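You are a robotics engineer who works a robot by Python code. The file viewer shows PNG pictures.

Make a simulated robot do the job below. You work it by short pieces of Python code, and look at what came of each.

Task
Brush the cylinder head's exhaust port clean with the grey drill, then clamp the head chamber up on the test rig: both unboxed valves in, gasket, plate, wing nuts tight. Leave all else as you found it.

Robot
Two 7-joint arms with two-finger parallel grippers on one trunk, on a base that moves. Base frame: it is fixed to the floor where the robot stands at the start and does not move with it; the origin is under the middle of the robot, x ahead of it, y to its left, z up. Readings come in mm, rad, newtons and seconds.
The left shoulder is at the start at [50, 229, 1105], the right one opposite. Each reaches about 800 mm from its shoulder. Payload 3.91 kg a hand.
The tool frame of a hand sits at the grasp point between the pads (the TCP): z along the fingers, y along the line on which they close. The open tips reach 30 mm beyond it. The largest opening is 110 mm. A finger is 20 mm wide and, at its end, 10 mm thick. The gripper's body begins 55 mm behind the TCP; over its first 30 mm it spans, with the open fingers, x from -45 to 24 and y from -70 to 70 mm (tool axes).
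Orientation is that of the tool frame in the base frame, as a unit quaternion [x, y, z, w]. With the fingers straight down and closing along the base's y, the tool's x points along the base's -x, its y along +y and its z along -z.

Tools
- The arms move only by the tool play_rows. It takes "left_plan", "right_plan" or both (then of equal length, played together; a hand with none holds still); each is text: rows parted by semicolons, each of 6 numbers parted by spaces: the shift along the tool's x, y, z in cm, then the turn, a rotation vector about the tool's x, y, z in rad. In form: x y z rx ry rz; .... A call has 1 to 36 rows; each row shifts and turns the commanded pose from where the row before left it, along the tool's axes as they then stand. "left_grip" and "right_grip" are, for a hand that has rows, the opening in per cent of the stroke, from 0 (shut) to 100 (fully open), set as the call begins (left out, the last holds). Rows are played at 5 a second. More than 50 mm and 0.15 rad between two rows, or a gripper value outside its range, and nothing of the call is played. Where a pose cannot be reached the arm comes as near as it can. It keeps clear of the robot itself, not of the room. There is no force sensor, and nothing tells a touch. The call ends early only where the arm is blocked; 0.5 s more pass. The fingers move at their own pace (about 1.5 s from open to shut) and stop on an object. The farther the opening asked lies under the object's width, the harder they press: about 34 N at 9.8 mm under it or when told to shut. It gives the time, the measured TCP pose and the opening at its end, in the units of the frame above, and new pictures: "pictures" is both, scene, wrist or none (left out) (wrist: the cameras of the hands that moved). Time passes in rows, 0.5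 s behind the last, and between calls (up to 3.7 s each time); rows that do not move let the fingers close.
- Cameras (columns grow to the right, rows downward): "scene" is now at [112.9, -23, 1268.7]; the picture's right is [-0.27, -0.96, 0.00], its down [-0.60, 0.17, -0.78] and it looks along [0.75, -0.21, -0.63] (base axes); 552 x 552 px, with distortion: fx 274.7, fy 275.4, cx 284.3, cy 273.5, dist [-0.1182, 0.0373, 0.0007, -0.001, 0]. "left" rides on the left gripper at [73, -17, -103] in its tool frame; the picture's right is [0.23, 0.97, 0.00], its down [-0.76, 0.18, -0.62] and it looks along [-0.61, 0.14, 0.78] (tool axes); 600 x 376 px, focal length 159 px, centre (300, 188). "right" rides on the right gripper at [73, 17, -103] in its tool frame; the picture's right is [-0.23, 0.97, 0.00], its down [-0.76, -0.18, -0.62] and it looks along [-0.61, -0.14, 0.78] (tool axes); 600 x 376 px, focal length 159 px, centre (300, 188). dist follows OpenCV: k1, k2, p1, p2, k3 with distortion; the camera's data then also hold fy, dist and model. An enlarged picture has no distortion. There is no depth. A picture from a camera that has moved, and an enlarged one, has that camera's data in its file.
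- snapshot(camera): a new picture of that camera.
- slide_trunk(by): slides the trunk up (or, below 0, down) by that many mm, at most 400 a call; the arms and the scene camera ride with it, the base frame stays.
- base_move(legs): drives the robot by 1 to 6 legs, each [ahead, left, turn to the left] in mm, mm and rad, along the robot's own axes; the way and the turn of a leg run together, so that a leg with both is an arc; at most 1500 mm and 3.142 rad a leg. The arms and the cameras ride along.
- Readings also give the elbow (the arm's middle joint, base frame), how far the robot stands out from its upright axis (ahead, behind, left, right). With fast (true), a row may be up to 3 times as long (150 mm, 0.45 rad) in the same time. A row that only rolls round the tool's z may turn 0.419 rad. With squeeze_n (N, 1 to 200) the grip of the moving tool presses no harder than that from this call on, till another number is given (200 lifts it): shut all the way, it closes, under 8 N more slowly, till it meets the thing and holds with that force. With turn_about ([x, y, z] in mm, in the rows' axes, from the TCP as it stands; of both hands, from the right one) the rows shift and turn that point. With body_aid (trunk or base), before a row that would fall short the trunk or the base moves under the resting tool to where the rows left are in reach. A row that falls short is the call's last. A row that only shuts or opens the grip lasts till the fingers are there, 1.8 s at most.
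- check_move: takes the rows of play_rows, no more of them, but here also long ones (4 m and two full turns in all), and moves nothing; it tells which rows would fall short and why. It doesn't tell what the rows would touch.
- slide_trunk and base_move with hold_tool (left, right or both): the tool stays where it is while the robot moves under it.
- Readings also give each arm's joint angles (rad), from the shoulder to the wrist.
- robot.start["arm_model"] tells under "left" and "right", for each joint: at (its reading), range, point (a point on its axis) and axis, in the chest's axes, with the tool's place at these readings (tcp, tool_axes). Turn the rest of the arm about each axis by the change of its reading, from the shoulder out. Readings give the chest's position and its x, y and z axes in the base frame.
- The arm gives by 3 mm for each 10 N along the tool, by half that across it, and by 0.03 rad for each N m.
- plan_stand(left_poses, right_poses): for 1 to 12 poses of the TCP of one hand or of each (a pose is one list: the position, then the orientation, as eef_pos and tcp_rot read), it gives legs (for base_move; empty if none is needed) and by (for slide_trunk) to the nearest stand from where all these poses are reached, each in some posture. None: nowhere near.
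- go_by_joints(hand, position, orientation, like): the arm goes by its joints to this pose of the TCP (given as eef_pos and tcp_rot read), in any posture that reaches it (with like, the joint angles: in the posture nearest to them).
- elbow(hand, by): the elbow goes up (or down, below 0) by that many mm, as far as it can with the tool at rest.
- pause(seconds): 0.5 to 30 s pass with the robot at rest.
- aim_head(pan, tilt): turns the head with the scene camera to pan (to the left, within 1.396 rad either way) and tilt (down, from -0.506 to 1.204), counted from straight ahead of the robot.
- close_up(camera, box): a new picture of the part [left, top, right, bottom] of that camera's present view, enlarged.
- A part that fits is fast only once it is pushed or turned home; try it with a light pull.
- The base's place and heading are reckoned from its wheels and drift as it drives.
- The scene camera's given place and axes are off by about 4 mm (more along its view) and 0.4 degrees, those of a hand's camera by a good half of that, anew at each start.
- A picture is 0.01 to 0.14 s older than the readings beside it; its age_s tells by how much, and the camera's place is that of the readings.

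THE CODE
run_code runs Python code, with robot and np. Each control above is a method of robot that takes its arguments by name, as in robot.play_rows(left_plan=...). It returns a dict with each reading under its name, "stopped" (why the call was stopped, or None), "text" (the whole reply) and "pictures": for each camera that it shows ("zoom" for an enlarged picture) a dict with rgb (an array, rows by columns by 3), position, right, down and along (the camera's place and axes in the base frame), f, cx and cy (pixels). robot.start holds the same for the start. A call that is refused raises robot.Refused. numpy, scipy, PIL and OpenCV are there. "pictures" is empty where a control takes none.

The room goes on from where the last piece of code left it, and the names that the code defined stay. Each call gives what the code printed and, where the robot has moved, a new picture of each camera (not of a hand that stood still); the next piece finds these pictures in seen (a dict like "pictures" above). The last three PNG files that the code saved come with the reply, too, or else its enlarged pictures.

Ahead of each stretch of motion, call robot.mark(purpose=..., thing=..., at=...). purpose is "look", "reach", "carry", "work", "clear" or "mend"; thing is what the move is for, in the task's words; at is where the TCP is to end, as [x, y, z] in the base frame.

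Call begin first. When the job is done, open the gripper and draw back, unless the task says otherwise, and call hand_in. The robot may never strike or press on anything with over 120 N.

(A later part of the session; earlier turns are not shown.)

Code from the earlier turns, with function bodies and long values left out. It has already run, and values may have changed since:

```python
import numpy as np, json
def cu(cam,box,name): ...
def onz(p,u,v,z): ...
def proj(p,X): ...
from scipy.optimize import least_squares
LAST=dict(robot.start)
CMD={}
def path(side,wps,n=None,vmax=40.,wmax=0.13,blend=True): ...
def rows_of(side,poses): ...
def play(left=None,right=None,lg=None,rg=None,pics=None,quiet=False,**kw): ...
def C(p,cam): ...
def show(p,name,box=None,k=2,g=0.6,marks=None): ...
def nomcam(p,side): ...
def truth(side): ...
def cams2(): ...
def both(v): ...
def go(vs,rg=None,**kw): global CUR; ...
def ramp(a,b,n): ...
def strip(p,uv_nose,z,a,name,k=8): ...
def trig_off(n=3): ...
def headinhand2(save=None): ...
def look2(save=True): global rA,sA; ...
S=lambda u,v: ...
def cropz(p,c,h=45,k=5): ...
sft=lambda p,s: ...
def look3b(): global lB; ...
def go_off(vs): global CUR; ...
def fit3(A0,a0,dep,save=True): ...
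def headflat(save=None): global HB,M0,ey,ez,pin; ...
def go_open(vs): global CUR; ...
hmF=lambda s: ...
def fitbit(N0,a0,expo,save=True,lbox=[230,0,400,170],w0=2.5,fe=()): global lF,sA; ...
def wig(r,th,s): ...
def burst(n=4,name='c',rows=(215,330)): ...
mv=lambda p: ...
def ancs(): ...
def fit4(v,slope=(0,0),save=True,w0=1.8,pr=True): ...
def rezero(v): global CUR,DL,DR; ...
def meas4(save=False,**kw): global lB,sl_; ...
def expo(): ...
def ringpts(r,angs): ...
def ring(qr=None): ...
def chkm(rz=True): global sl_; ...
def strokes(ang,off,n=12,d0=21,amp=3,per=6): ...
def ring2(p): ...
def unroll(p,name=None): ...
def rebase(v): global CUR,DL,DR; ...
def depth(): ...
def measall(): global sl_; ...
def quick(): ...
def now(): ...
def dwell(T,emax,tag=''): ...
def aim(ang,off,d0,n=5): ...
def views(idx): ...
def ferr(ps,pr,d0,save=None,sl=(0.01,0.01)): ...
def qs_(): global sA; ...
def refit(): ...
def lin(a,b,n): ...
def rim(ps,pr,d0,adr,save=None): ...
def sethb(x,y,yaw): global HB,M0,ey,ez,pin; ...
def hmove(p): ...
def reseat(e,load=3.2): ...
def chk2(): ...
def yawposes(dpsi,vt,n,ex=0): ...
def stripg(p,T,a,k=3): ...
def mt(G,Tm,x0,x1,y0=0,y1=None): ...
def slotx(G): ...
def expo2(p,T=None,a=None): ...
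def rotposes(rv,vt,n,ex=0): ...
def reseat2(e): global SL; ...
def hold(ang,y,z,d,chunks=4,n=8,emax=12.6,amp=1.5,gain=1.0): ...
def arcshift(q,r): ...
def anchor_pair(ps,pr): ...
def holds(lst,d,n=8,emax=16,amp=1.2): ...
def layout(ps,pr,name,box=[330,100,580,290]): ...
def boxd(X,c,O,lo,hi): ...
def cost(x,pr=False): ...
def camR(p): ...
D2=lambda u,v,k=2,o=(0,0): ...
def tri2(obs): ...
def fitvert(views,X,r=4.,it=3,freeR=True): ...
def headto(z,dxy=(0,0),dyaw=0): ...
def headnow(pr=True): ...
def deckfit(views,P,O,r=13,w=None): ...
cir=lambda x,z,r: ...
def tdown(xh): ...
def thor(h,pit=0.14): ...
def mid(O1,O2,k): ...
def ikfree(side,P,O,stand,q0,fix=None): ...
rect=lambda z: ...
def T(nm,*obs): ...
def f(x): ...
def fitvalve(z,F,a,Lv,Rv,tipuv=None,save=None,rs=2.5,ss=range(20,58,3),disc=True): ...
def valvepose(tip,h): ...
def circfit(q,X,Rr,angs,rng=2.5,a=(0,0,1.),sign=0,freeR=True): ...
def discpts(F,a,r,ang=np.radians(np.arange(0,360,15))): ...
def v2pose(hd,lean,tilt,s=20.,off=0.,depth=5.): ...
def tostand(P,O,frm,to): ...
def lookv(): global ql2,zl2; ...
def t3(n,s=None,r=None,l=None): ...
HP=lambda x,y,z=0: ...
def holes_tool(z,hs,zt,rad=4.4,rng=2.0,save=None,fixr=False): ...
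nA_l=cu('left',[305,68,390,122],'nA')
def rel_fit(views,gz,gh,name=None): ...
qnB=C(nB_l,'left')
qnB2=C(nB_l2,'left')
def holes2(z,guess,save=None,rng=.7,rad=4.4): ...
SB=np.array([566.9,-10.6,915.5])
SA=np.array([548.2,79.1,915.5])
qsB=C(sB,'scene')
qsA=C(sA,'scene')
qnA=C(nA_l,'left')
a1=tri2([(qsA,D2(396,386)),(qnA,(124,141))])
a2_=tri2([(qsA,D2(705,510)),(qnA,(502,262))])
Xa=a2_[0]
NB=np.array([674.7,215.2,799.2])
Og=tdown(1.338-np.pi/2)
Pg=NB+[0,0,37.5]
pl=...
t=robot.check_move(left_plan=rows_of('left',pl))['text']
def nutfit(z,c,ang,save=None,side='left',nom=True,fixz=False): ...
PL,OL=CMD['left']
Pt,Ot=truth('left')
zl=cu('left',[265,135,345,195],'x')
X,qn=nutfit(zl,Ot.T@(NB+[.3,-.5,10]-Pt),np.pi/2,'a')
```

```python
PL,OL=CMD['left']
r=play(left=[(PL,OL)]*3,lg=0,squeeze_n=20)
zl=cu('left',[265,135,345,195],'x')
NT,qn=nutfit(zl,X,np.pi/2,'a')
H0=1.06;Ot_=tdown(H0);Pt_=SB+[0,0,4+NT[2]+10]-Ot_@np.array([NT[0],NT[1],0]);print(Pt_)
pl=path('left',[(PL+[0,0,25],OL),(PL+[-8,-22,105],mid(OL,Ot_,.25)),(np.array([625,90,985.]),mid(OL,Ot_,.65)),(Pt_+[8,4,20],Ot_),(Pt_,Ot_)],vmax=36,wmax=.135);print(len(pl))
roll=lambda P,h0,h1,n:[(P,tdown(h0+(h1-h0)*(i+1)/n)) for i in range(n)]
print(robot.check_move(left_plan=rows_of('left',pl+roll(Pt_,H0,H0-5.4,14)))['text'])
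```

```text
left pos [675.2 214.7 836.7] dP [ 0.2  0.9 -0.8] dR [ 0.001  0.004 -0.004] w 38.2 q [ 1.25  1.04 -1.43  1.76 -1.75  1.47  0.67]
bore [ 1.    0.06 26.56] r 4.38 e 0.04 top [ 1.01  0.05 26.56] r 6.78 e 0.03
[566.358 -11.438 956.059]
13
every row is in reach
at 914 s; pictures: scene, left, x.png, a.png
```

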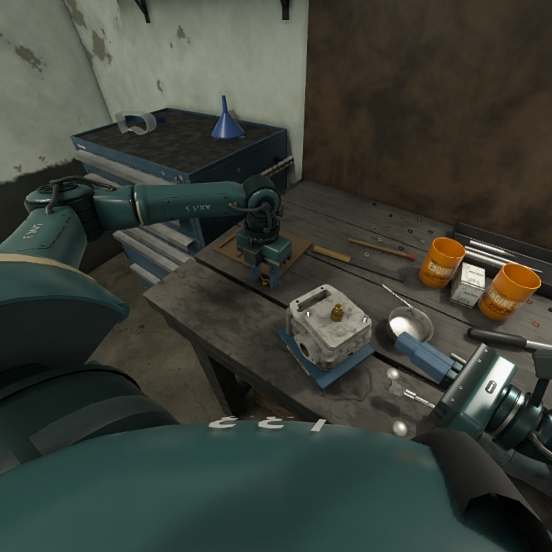

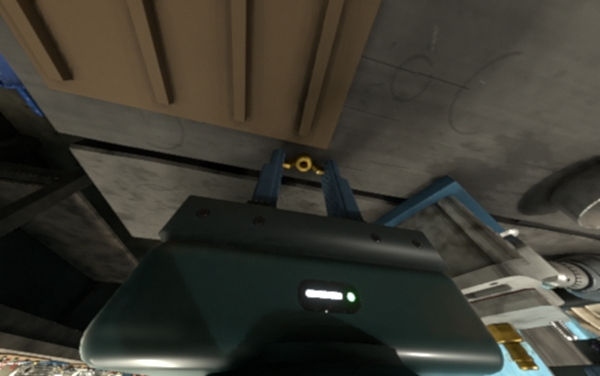

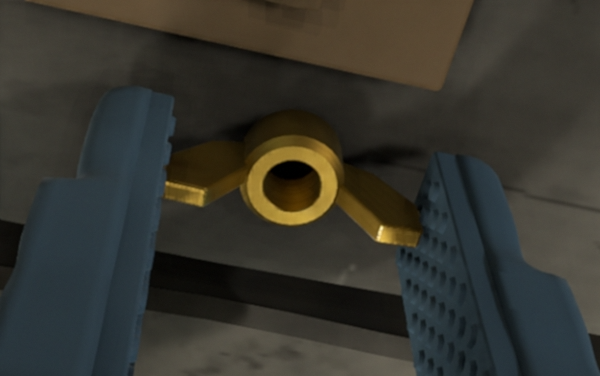

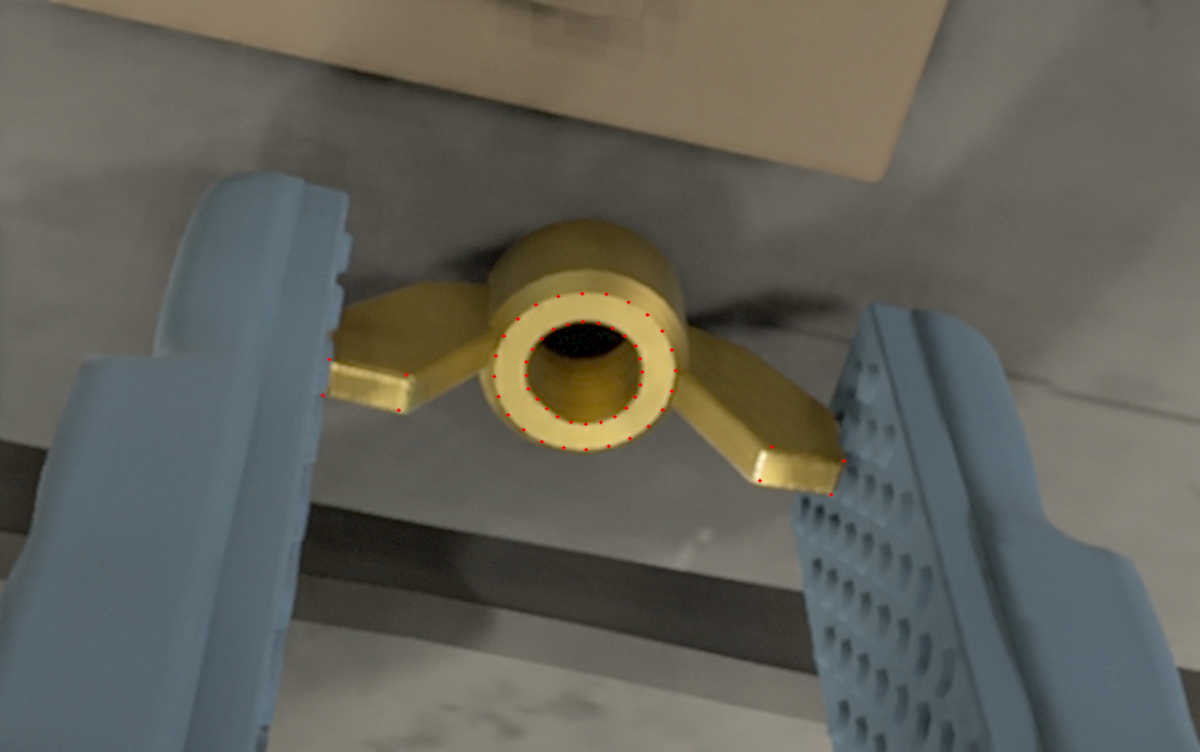

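```python
robot.mark(purpose='carry',thing='wing nut',at=[float(x) for x in Pt_-[0,0,5]])
r=play(left=pl);Pt,Ot=truth('left');print(Pt,LAST['left_elbow'])
zl=cu('left',[265,125,345,185],'x');ql=C(zl,'left')
NT,qn=nutfit(zl,NT,np.pi/2,None)
show(ql,'a',None,2,.6,[discpts(SB-[0,0,10.3],[0,0,1.],4.5),discpts(SB,[0,0,1.],3.1)])
zr=cu('right',[290,125,335,160],'x');qr=C(zr,'right');show(qr,'b',None,2,.6)
zs=cu('scene',[340,290,390,340],'x');qs=C(zs,'scene');show(qs,'c',None,2,.6)
```

```text
left pos [565.4 -12.  954.7] dP [-1.  -0.6 -1.4] dR [ 0.004  0.002 -0.001] w 38.2 q [ 1.54  0.49 -1.42  1.94 -1.55  1.71  2.7 ]
[566.932 -11.123 953.706] [567.3, 284.8, 1101.5]
bore [ 0.75 -0.2  26.56] r 4.14 e 0.05 top [ 0.78  0.13 26.56] r 6.93 e 0.06
at 917 s; pictures: scene, left, b.png, x.png, c.png
```

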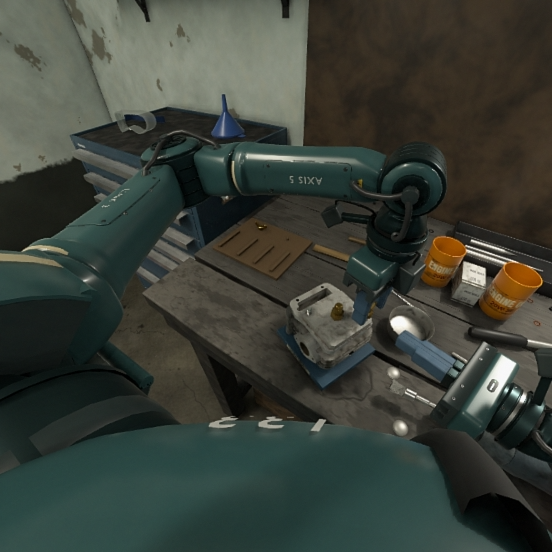

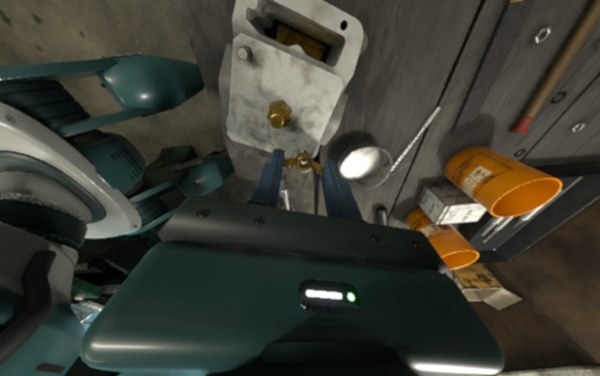

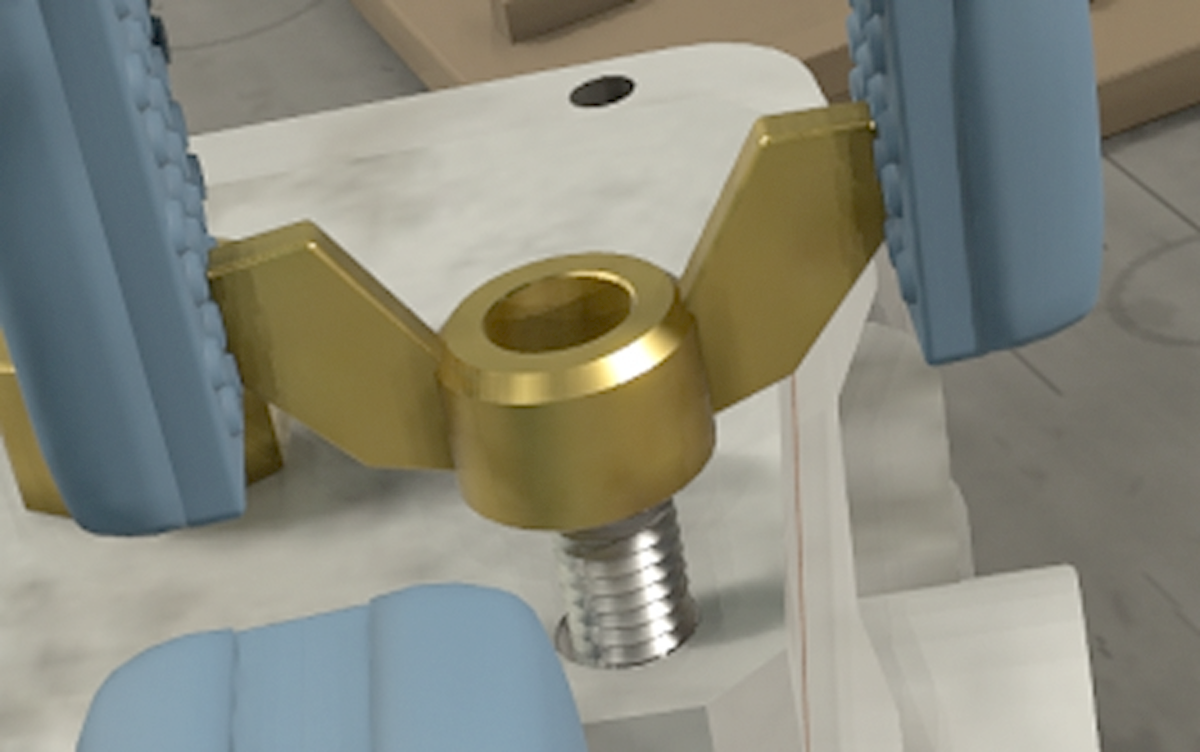

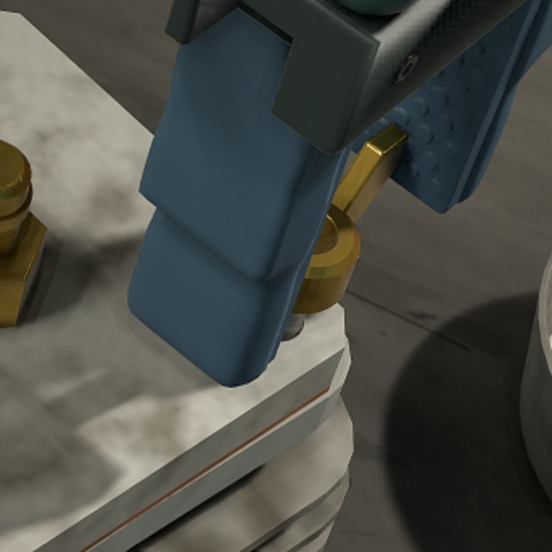

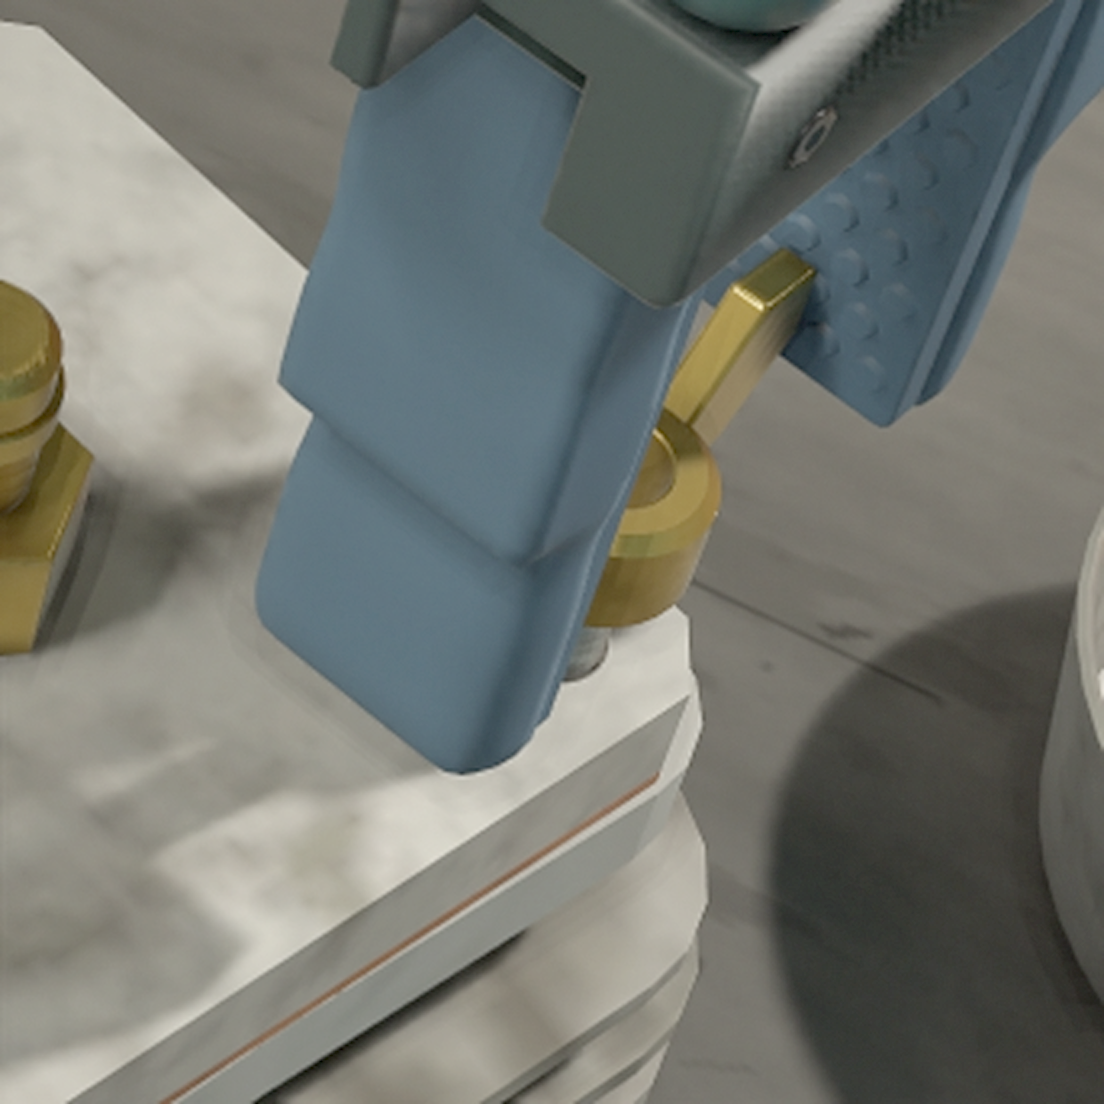

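```python
show(ql,'a',None,2,.6,[discpts(SB-[0,0,10.3],[0,0,1.],4.5),discpts(SB,[0,0,1.],3.1)])
zw=cu('left',[220,30,340,150],'x');qw=C(zw,'left')
show(qw,'b',None,2,.6,[discpts(SA,[0,0,1.],3.1),np.array([(SA+SB)/2+[0,0,16.5]])])
print('nut world',Pt+Ot@NT)
# calibrate the resting right camera on stud B
zr0=cu('right',[250,110,335,163],'x');qr0=C(zr0,'right')
def rcal(q): 
    q=dict(q);q['position']=np.array(q['position'])+RCAL;return q
def f(x):
    q=dict(qr0);q['position']=np.array(qr0['position'])+x
    return np.r_[proj(q,SB)-D2(888,519),proj(q,SA)-D2(325,332),.3*x]
s=least_squares(f,np.zeros(3));RCAL=s.x;print(RCAL,s.fun.round(1))
qc=rcal(qr);X,Rr,e,pts=circfit(qc,onz(qc,*D2(560,311),927.5),4.4,np.arange(0,360,15),.8);print(X,Rr,e)
for z in (926.5,928.5): print(onz(qc,*proj(qc,X),z))
show(qc,'c',None,2,.6,[pts,discpts(SB-[0,0,10.3],[0,0,1.],4.5),discpts(SB,[0,0,1.],3.1)])
```

```text
nut world [567.111 -10.292 927.149]
[ 0.017  1.389 -3.599] [-0.1 -0.2  0.1  0.3  0.   0.4 -1.1]
[564.166 -12.726 927.5  ] 4.317429207662227 0.08278334272282684
[565.092 -11.042 926.5  ]
[563.24  -14.409 928.5  ]
at 917 s; pictures: b.png, x.png, c.png
```

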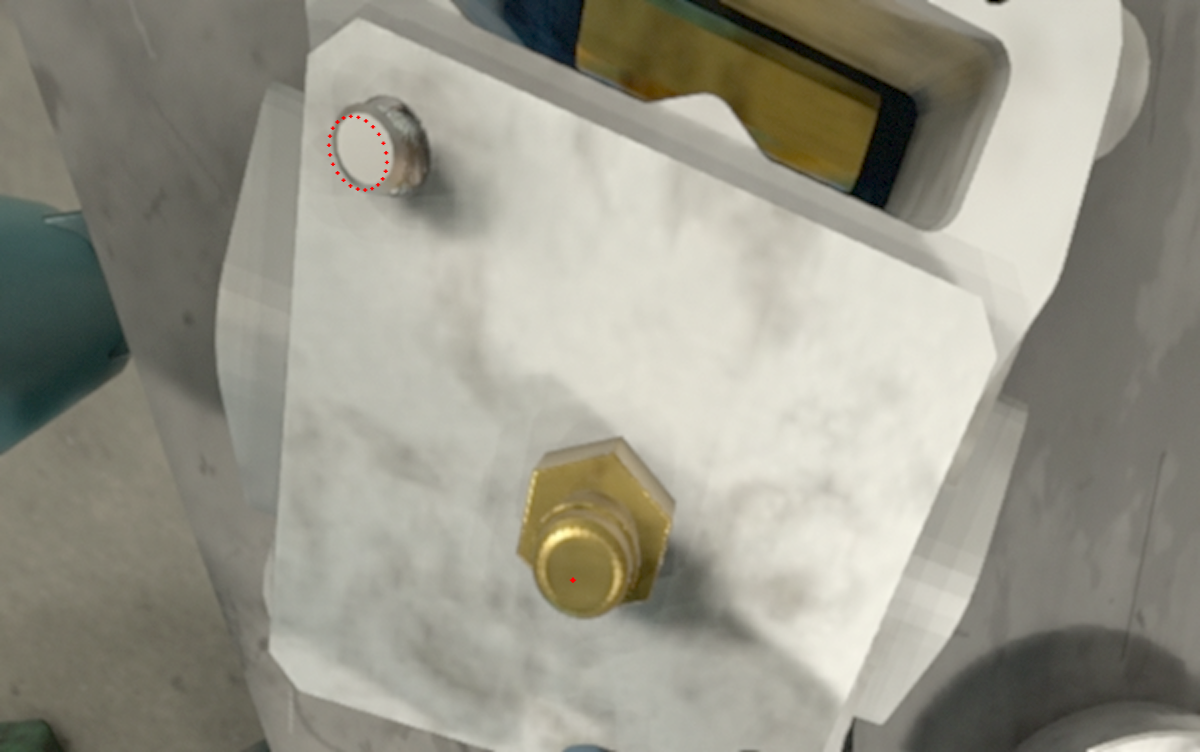

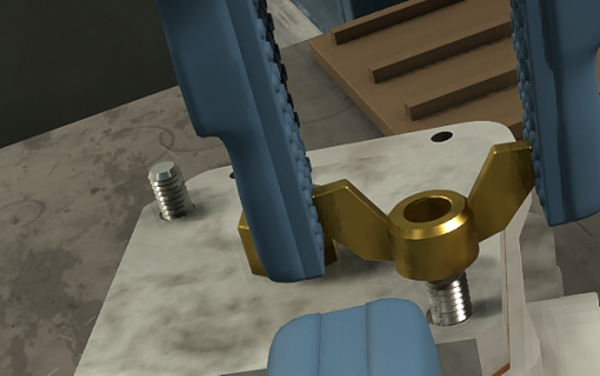

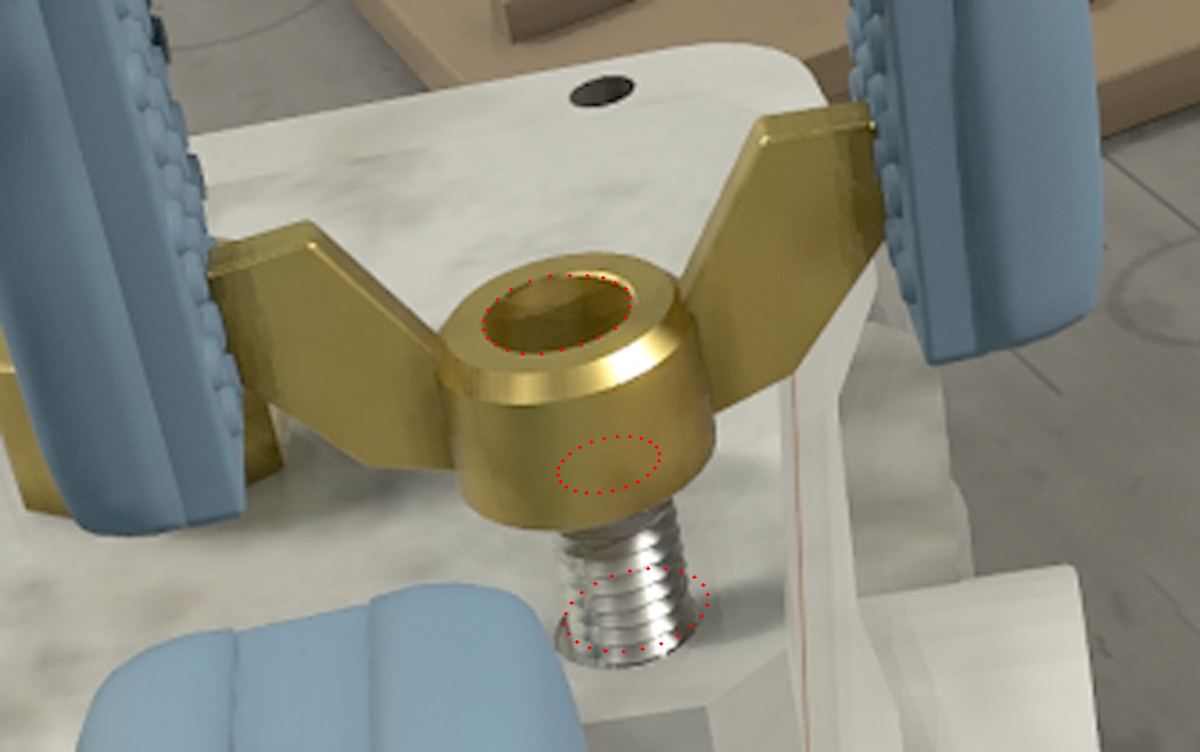

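```python
zl2=cu('left',[288,142,324,175],'x');ql2=C(zl2,'left')
show(ql2,'a',None,2,.6,[discpts(SB-[0,0,10.3],[0,0,1.],4.5),discpts(SB,[0,0,1.],3.1)])
```

```text
at 917 s; pictures: x.png, a.png
```

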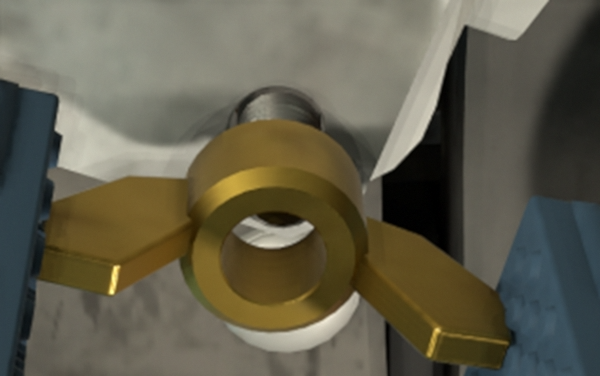

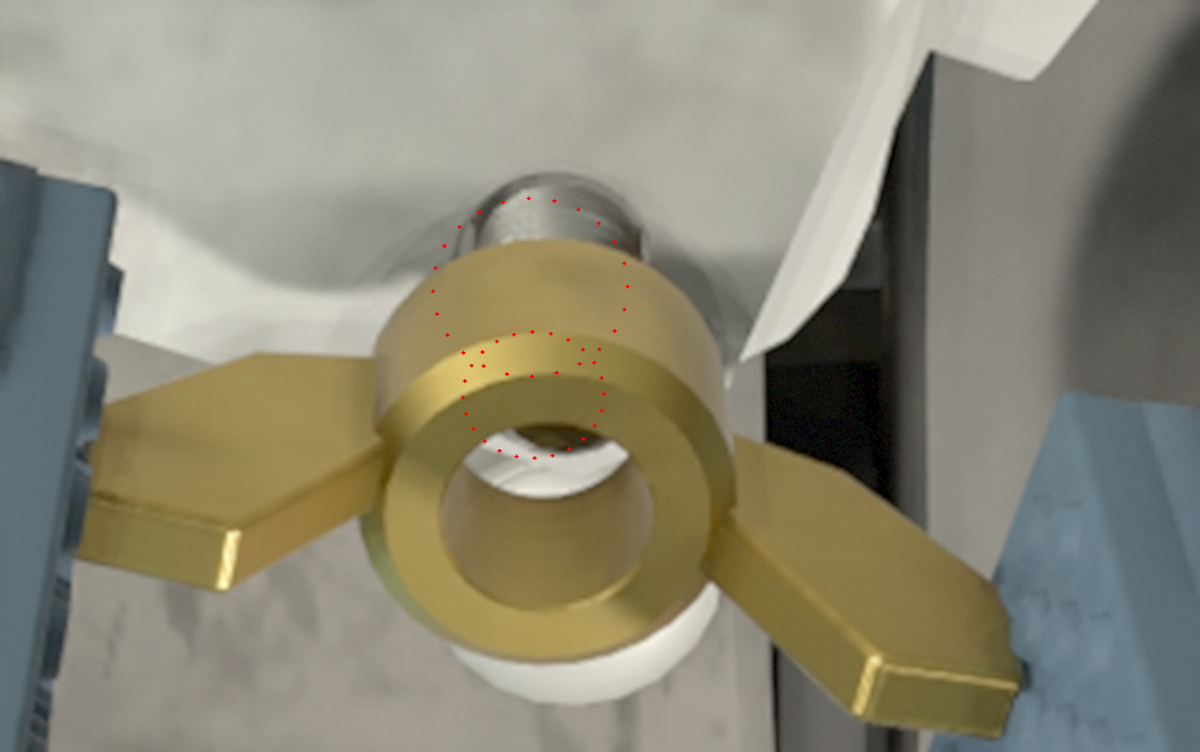

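```python
PL,OL=CMD['left'];dy=Ot@np.array([0.1,.85,0])
r=play(left=[(PL+dy*.8+[0,0,-.3],OL),(PL+dy+[0,0,-1.2],OL),(PL+dy+[0,0,-3],OL),(PL+dy+[0,0,-5],OL)])
def lookn(n='',box=[290,125,335,160]):
    global Pt,Ot,ql2,qr
    Pt,Ot=truth('left');print('truth',Pt.round(2))
    zl2=cu('left',[288,142,324,175],'x');ql2=C(zl2,'left');show(ql2,'a',None,2,.6)
    zr=cu('right',box,'x');qr=C(zr,'right');show(qr,'b',None,2,.6)
lookn()
```

```text
left pos [567.9 -11.5 951.6] dP [0.8 0.3 0.5] dR [ 0.004  0.002 -0.001] w 38.2 q [ 1.53  0.49 -1.42  1.93 -1.56  1.71  2.69]
truth [567.42 -11.14 952.29]
at 918 s; pictures: scene, a.png, x.png, b.png
```

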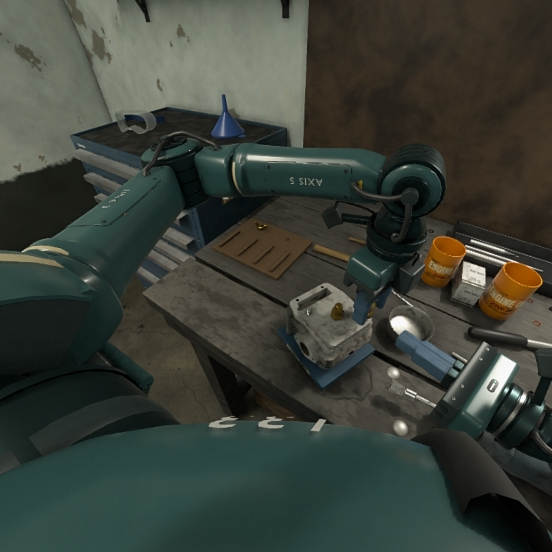

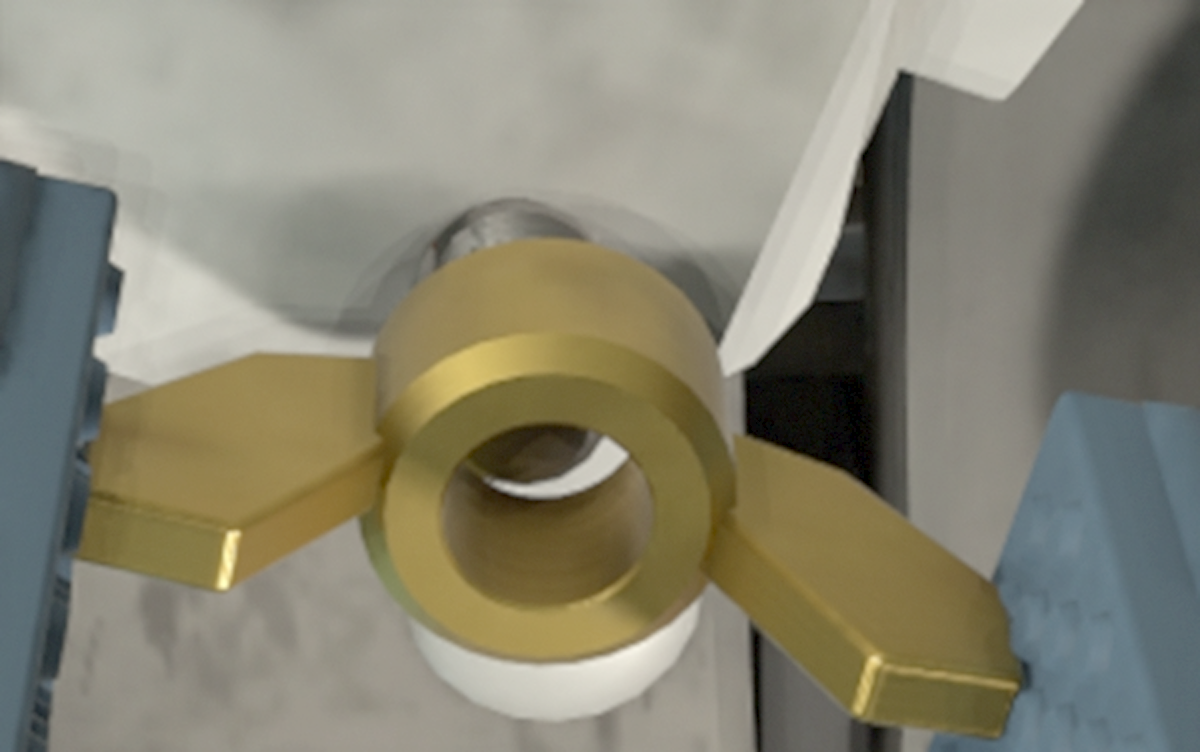

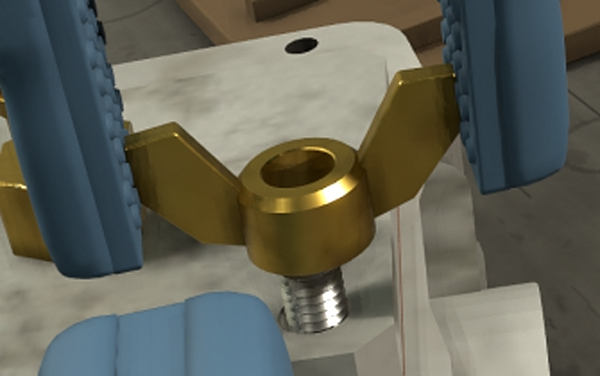

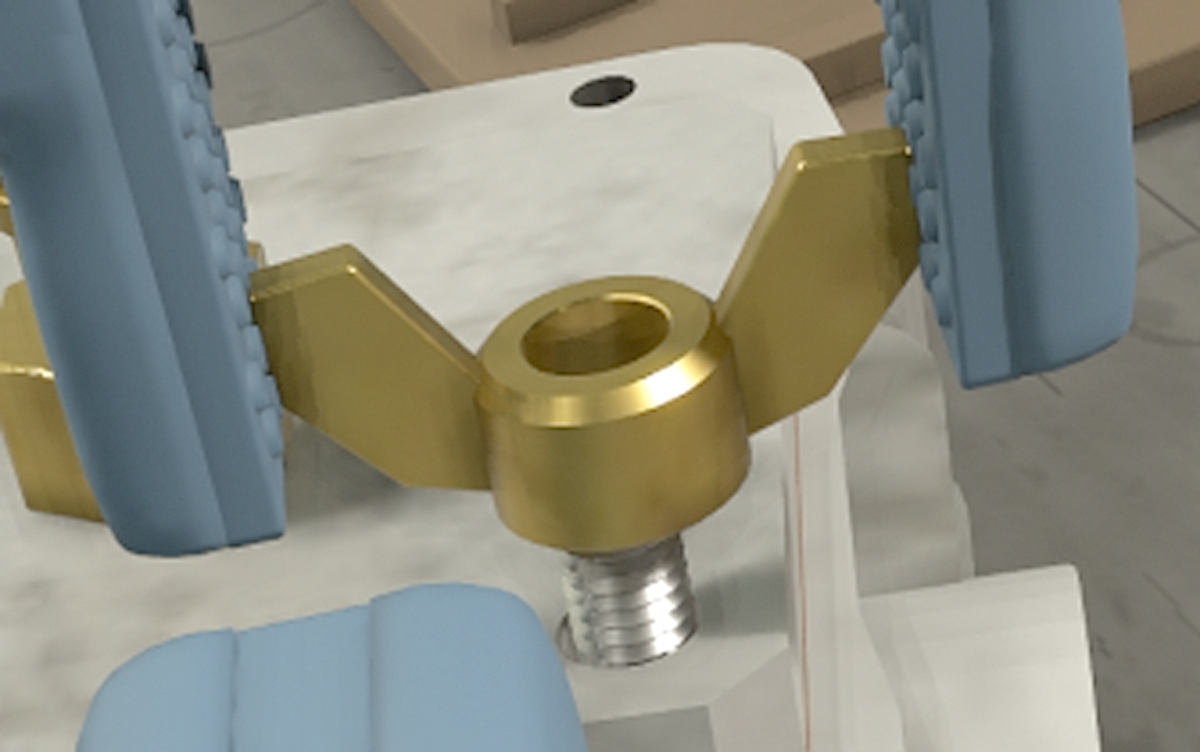

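```python
PL,OL=CMD['left'];dy=Ot@np.array([-.15,-.45,0])
r=play(left=[(PL+dy+[0,0,-.8],OL),(PL+dy+[0,0,-2],OL),(PL+dy+[0,0,-3],OL)])
lookn()
```

```text
left pos [566.2 -10.9 946.9] dP [-0.5  0.8 -1.2] dR [ 0.004  0.002 -0.001] w 38.2 q [ 1.52  0.49 -1.43  1.94 -1.57  1.7   2.69]
truth [566.33 -11.58 947.11]
at 919 s; pictures: scene, left, a.png, x.png, b.png
```

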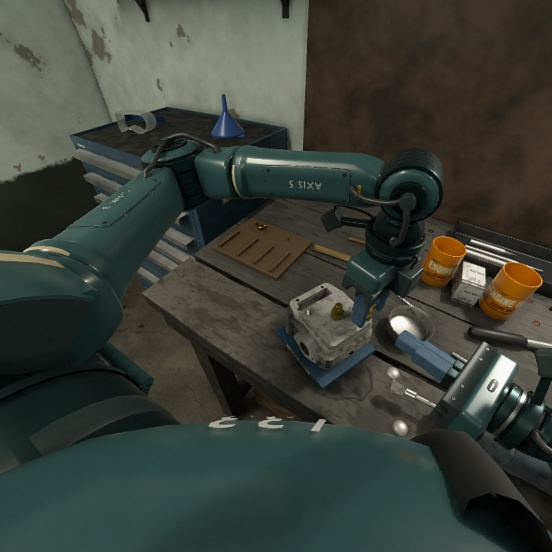

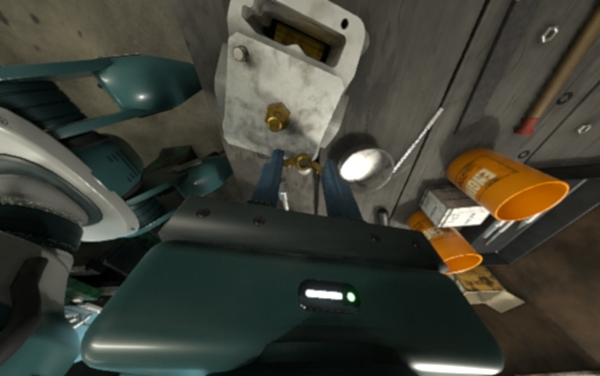

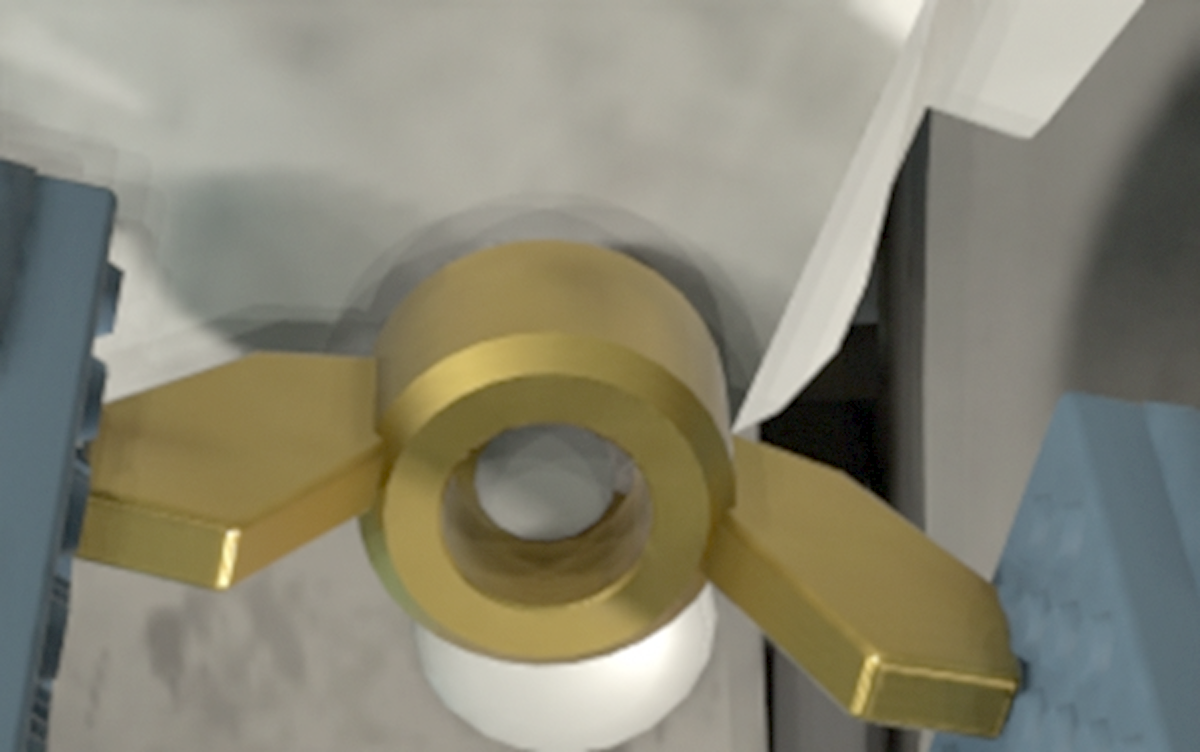

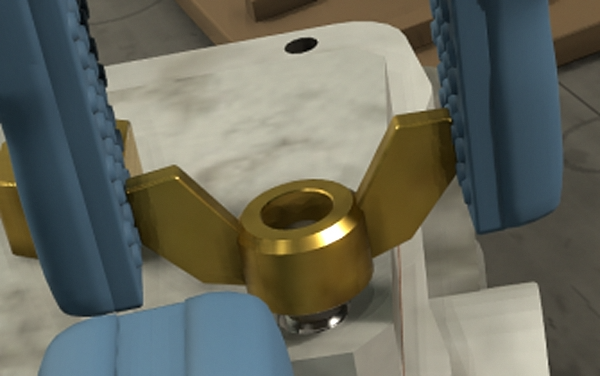

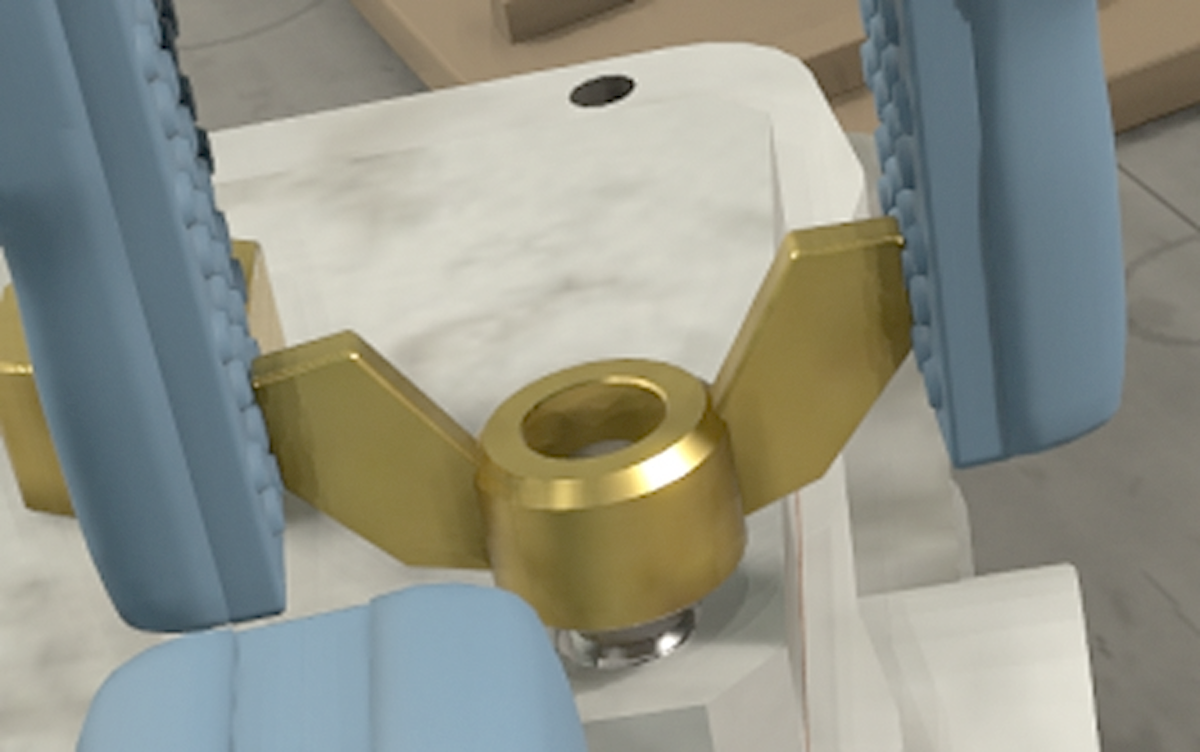

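```python
robot.mark(purpose='work',thing='wing nut',at=[566.9,-10.6,942.])
PL,OL=CMD['left'];P1=PL+[0,0,-2.5]
def rolls(P,h0,h1,n=None):
    if n is None: n=int(np.ceil(abs(h1-h0)/.41))+1
    w=np.ones(n);w[0]=w[-1]=.55 if n>2 else 1;s=np.cumsum(w)/w.sum();return [(np.array(P,float),tdown(h0+(h1-h0)*k)) for k in s]
r=play(left=[(P1,OL),(P1,OL)]+rolls(P1,H0,H0-np.pi))
lookn()
```

```text
left pos [567.5 -10.8 946.5] dP [0.8 0.9 0.9] dR [0.001 0.003 0.006] w 38.2 q [ 1.5   0.49 -1.41  1.94 -1.58  1.71 -0.44]
truth [566.97  -9.8  946.89]
at 921 s; pictures: scene, left, a.png, x.png, b.png
```

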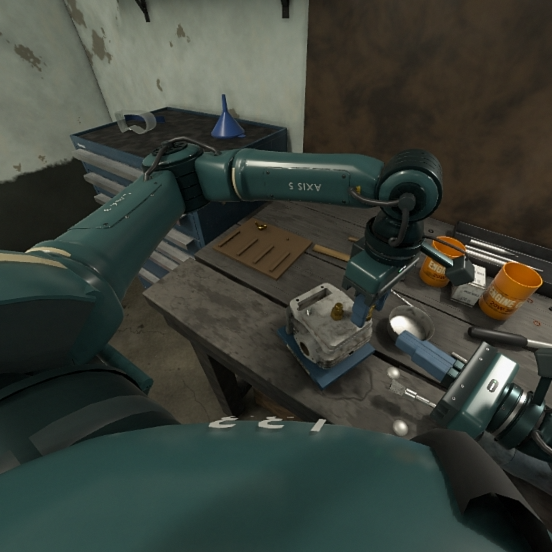

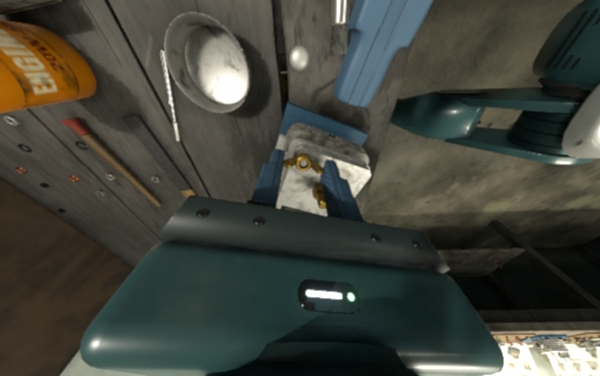

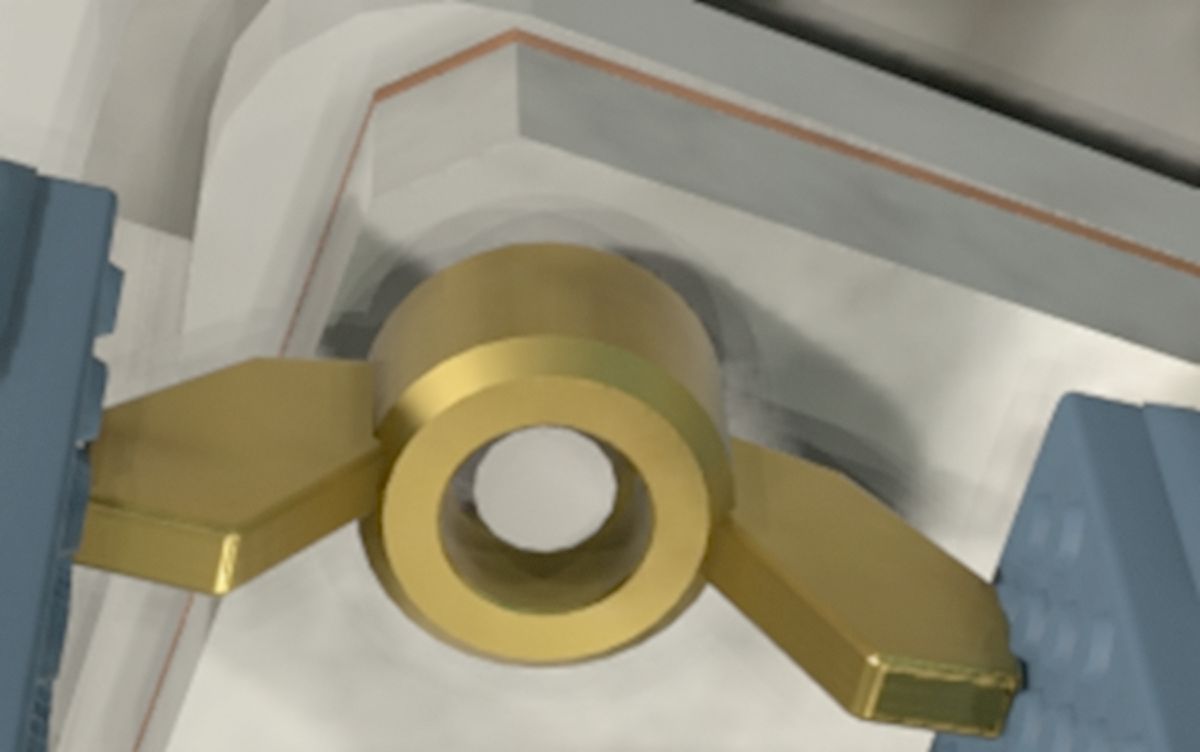

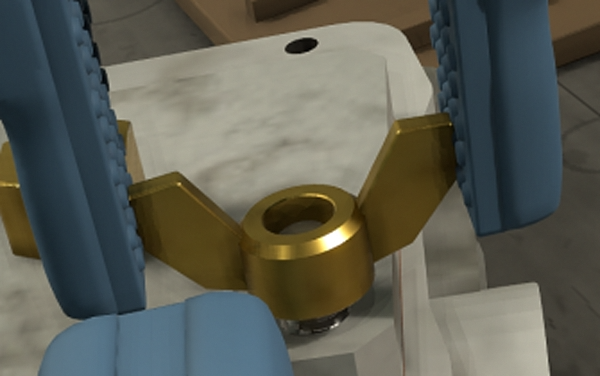

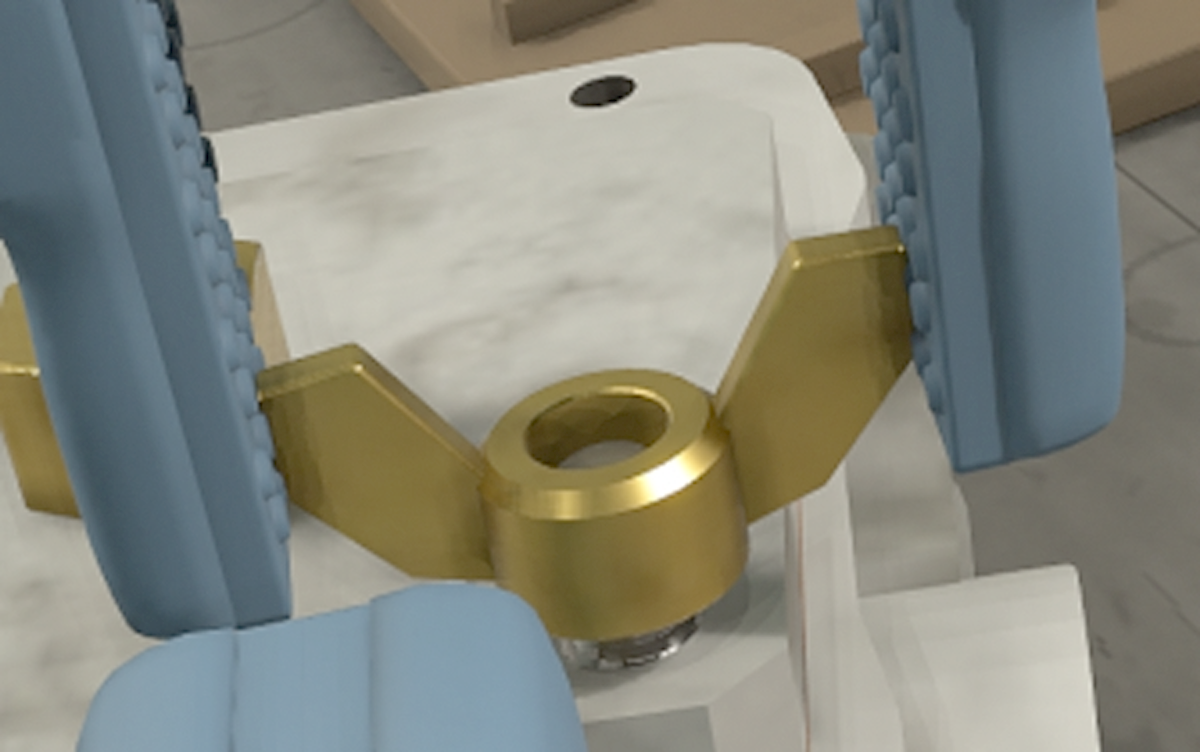

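```python
def nutz(q,ref=None):
    """height of the nut's top from the resting right camera (axis = stud B), by the bore's rim"""
    qc=dict(q);X=circfit(qc,onz(qc,*ref,920),4.4,np.arange(0,360,15),.8)[0];return proj(qc,X)
u_now=nutz(qr,D2(598,429));print(u_now)
# calibrate: plate hole centre at (627,627) in the 2x picture, z=905.2
H=onz(qr,*D2(627,627),905.2)
for z in (915.2,917,919,920,921): print(z,proj(qr,[H[0]+.2,H[1],z]))
def stroke(P,h0,h1,g,wait=2,**kw):
    P0=CMD['left'][0];O0=tdown(h0)
    return play(left=[(P0,O0)]*(wait-1)+[(np.array(P,float),O0)]+rolls(P,h0,h1),lg=g,**kw)
```

```text
[297.258 214.995]
915.2 [301.438 244.299]
917 [298.992 231.544]
919 [296.241 217.197]
920 [294.853 209.952]
921 [293.455 202.66 ]
at 921 s; pictures: none, as the robot has not moved
```

```python
def nut_u(box=[290,125,335,160],ref=None):
    zr=cu('right',box,'x');q=C(zr,'right');X=circfit(q,onz(q,*ref,918),4.4,np.arange(0,360,15),1.0)[0];return proj(q,X),q
def wingang(save=None,c=None):
    zl=cu('left',[275,140,335,190],'x');q=C(nomcam(zl,'left'),'left');im=zl['rgb'].astype(float)
    if save: show(q,save,None,2,.6,[np.array([[0,s*19,19.5] for s in (1,-1)])])
    return q
PS=np.array([566.7,-11.0,946.4])
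for k in range(2):
    PS=PS-[0,0,.4]
    r=stroke(PS,H0-np.pi,H0,41,squeeze_n=200)
    wingang('a')
    r=stroke(PS,H0,H0-np.pi,29,wait=3)
    u_now,qr=nut_u(ref=u_now+[.8,4.5]);print(u_now)
wingang('b');show(qr,'c',None,2,.6)
```

```text
left pos [567.2 -11.3 945.6] dP [ 0.5 -0.3 -0.4] dR [-0.     0.004 -0.001] w 45.0 q [ 1.51  0.49 -1.43  1.94 -1.57  1.7   2.69]
left pos [566.7 -10.9 945.4] dP [ 0.   0.1 -0.6] dR [-0.003  0.005 -0.004] w 38.1 q [ 1.5   0.49 -1.41  1.94 -1.58  1.7  -0.45]
[295.514 217.441]
left pos [567.1 -11.  944.2] dP [ 0.4  0.  -1.4] dR [-0.003 -0.002  0.001] w 45.4 q [ 1.52  0.5  -1.43  1.94 -1.57  1.69  2.69]
left pos [566.1 -11.1 945.4] dP [-0.6 -0.1 -0.2] dR [-0.005  0.004 -0.003] w 38.2 q [ 1.5   0.49 -1.41  1.94 -1.58  1.7  -0.45]
[296.847 223.157]
at 933 s; pictures: scene, x.png, b.png, c.png
```

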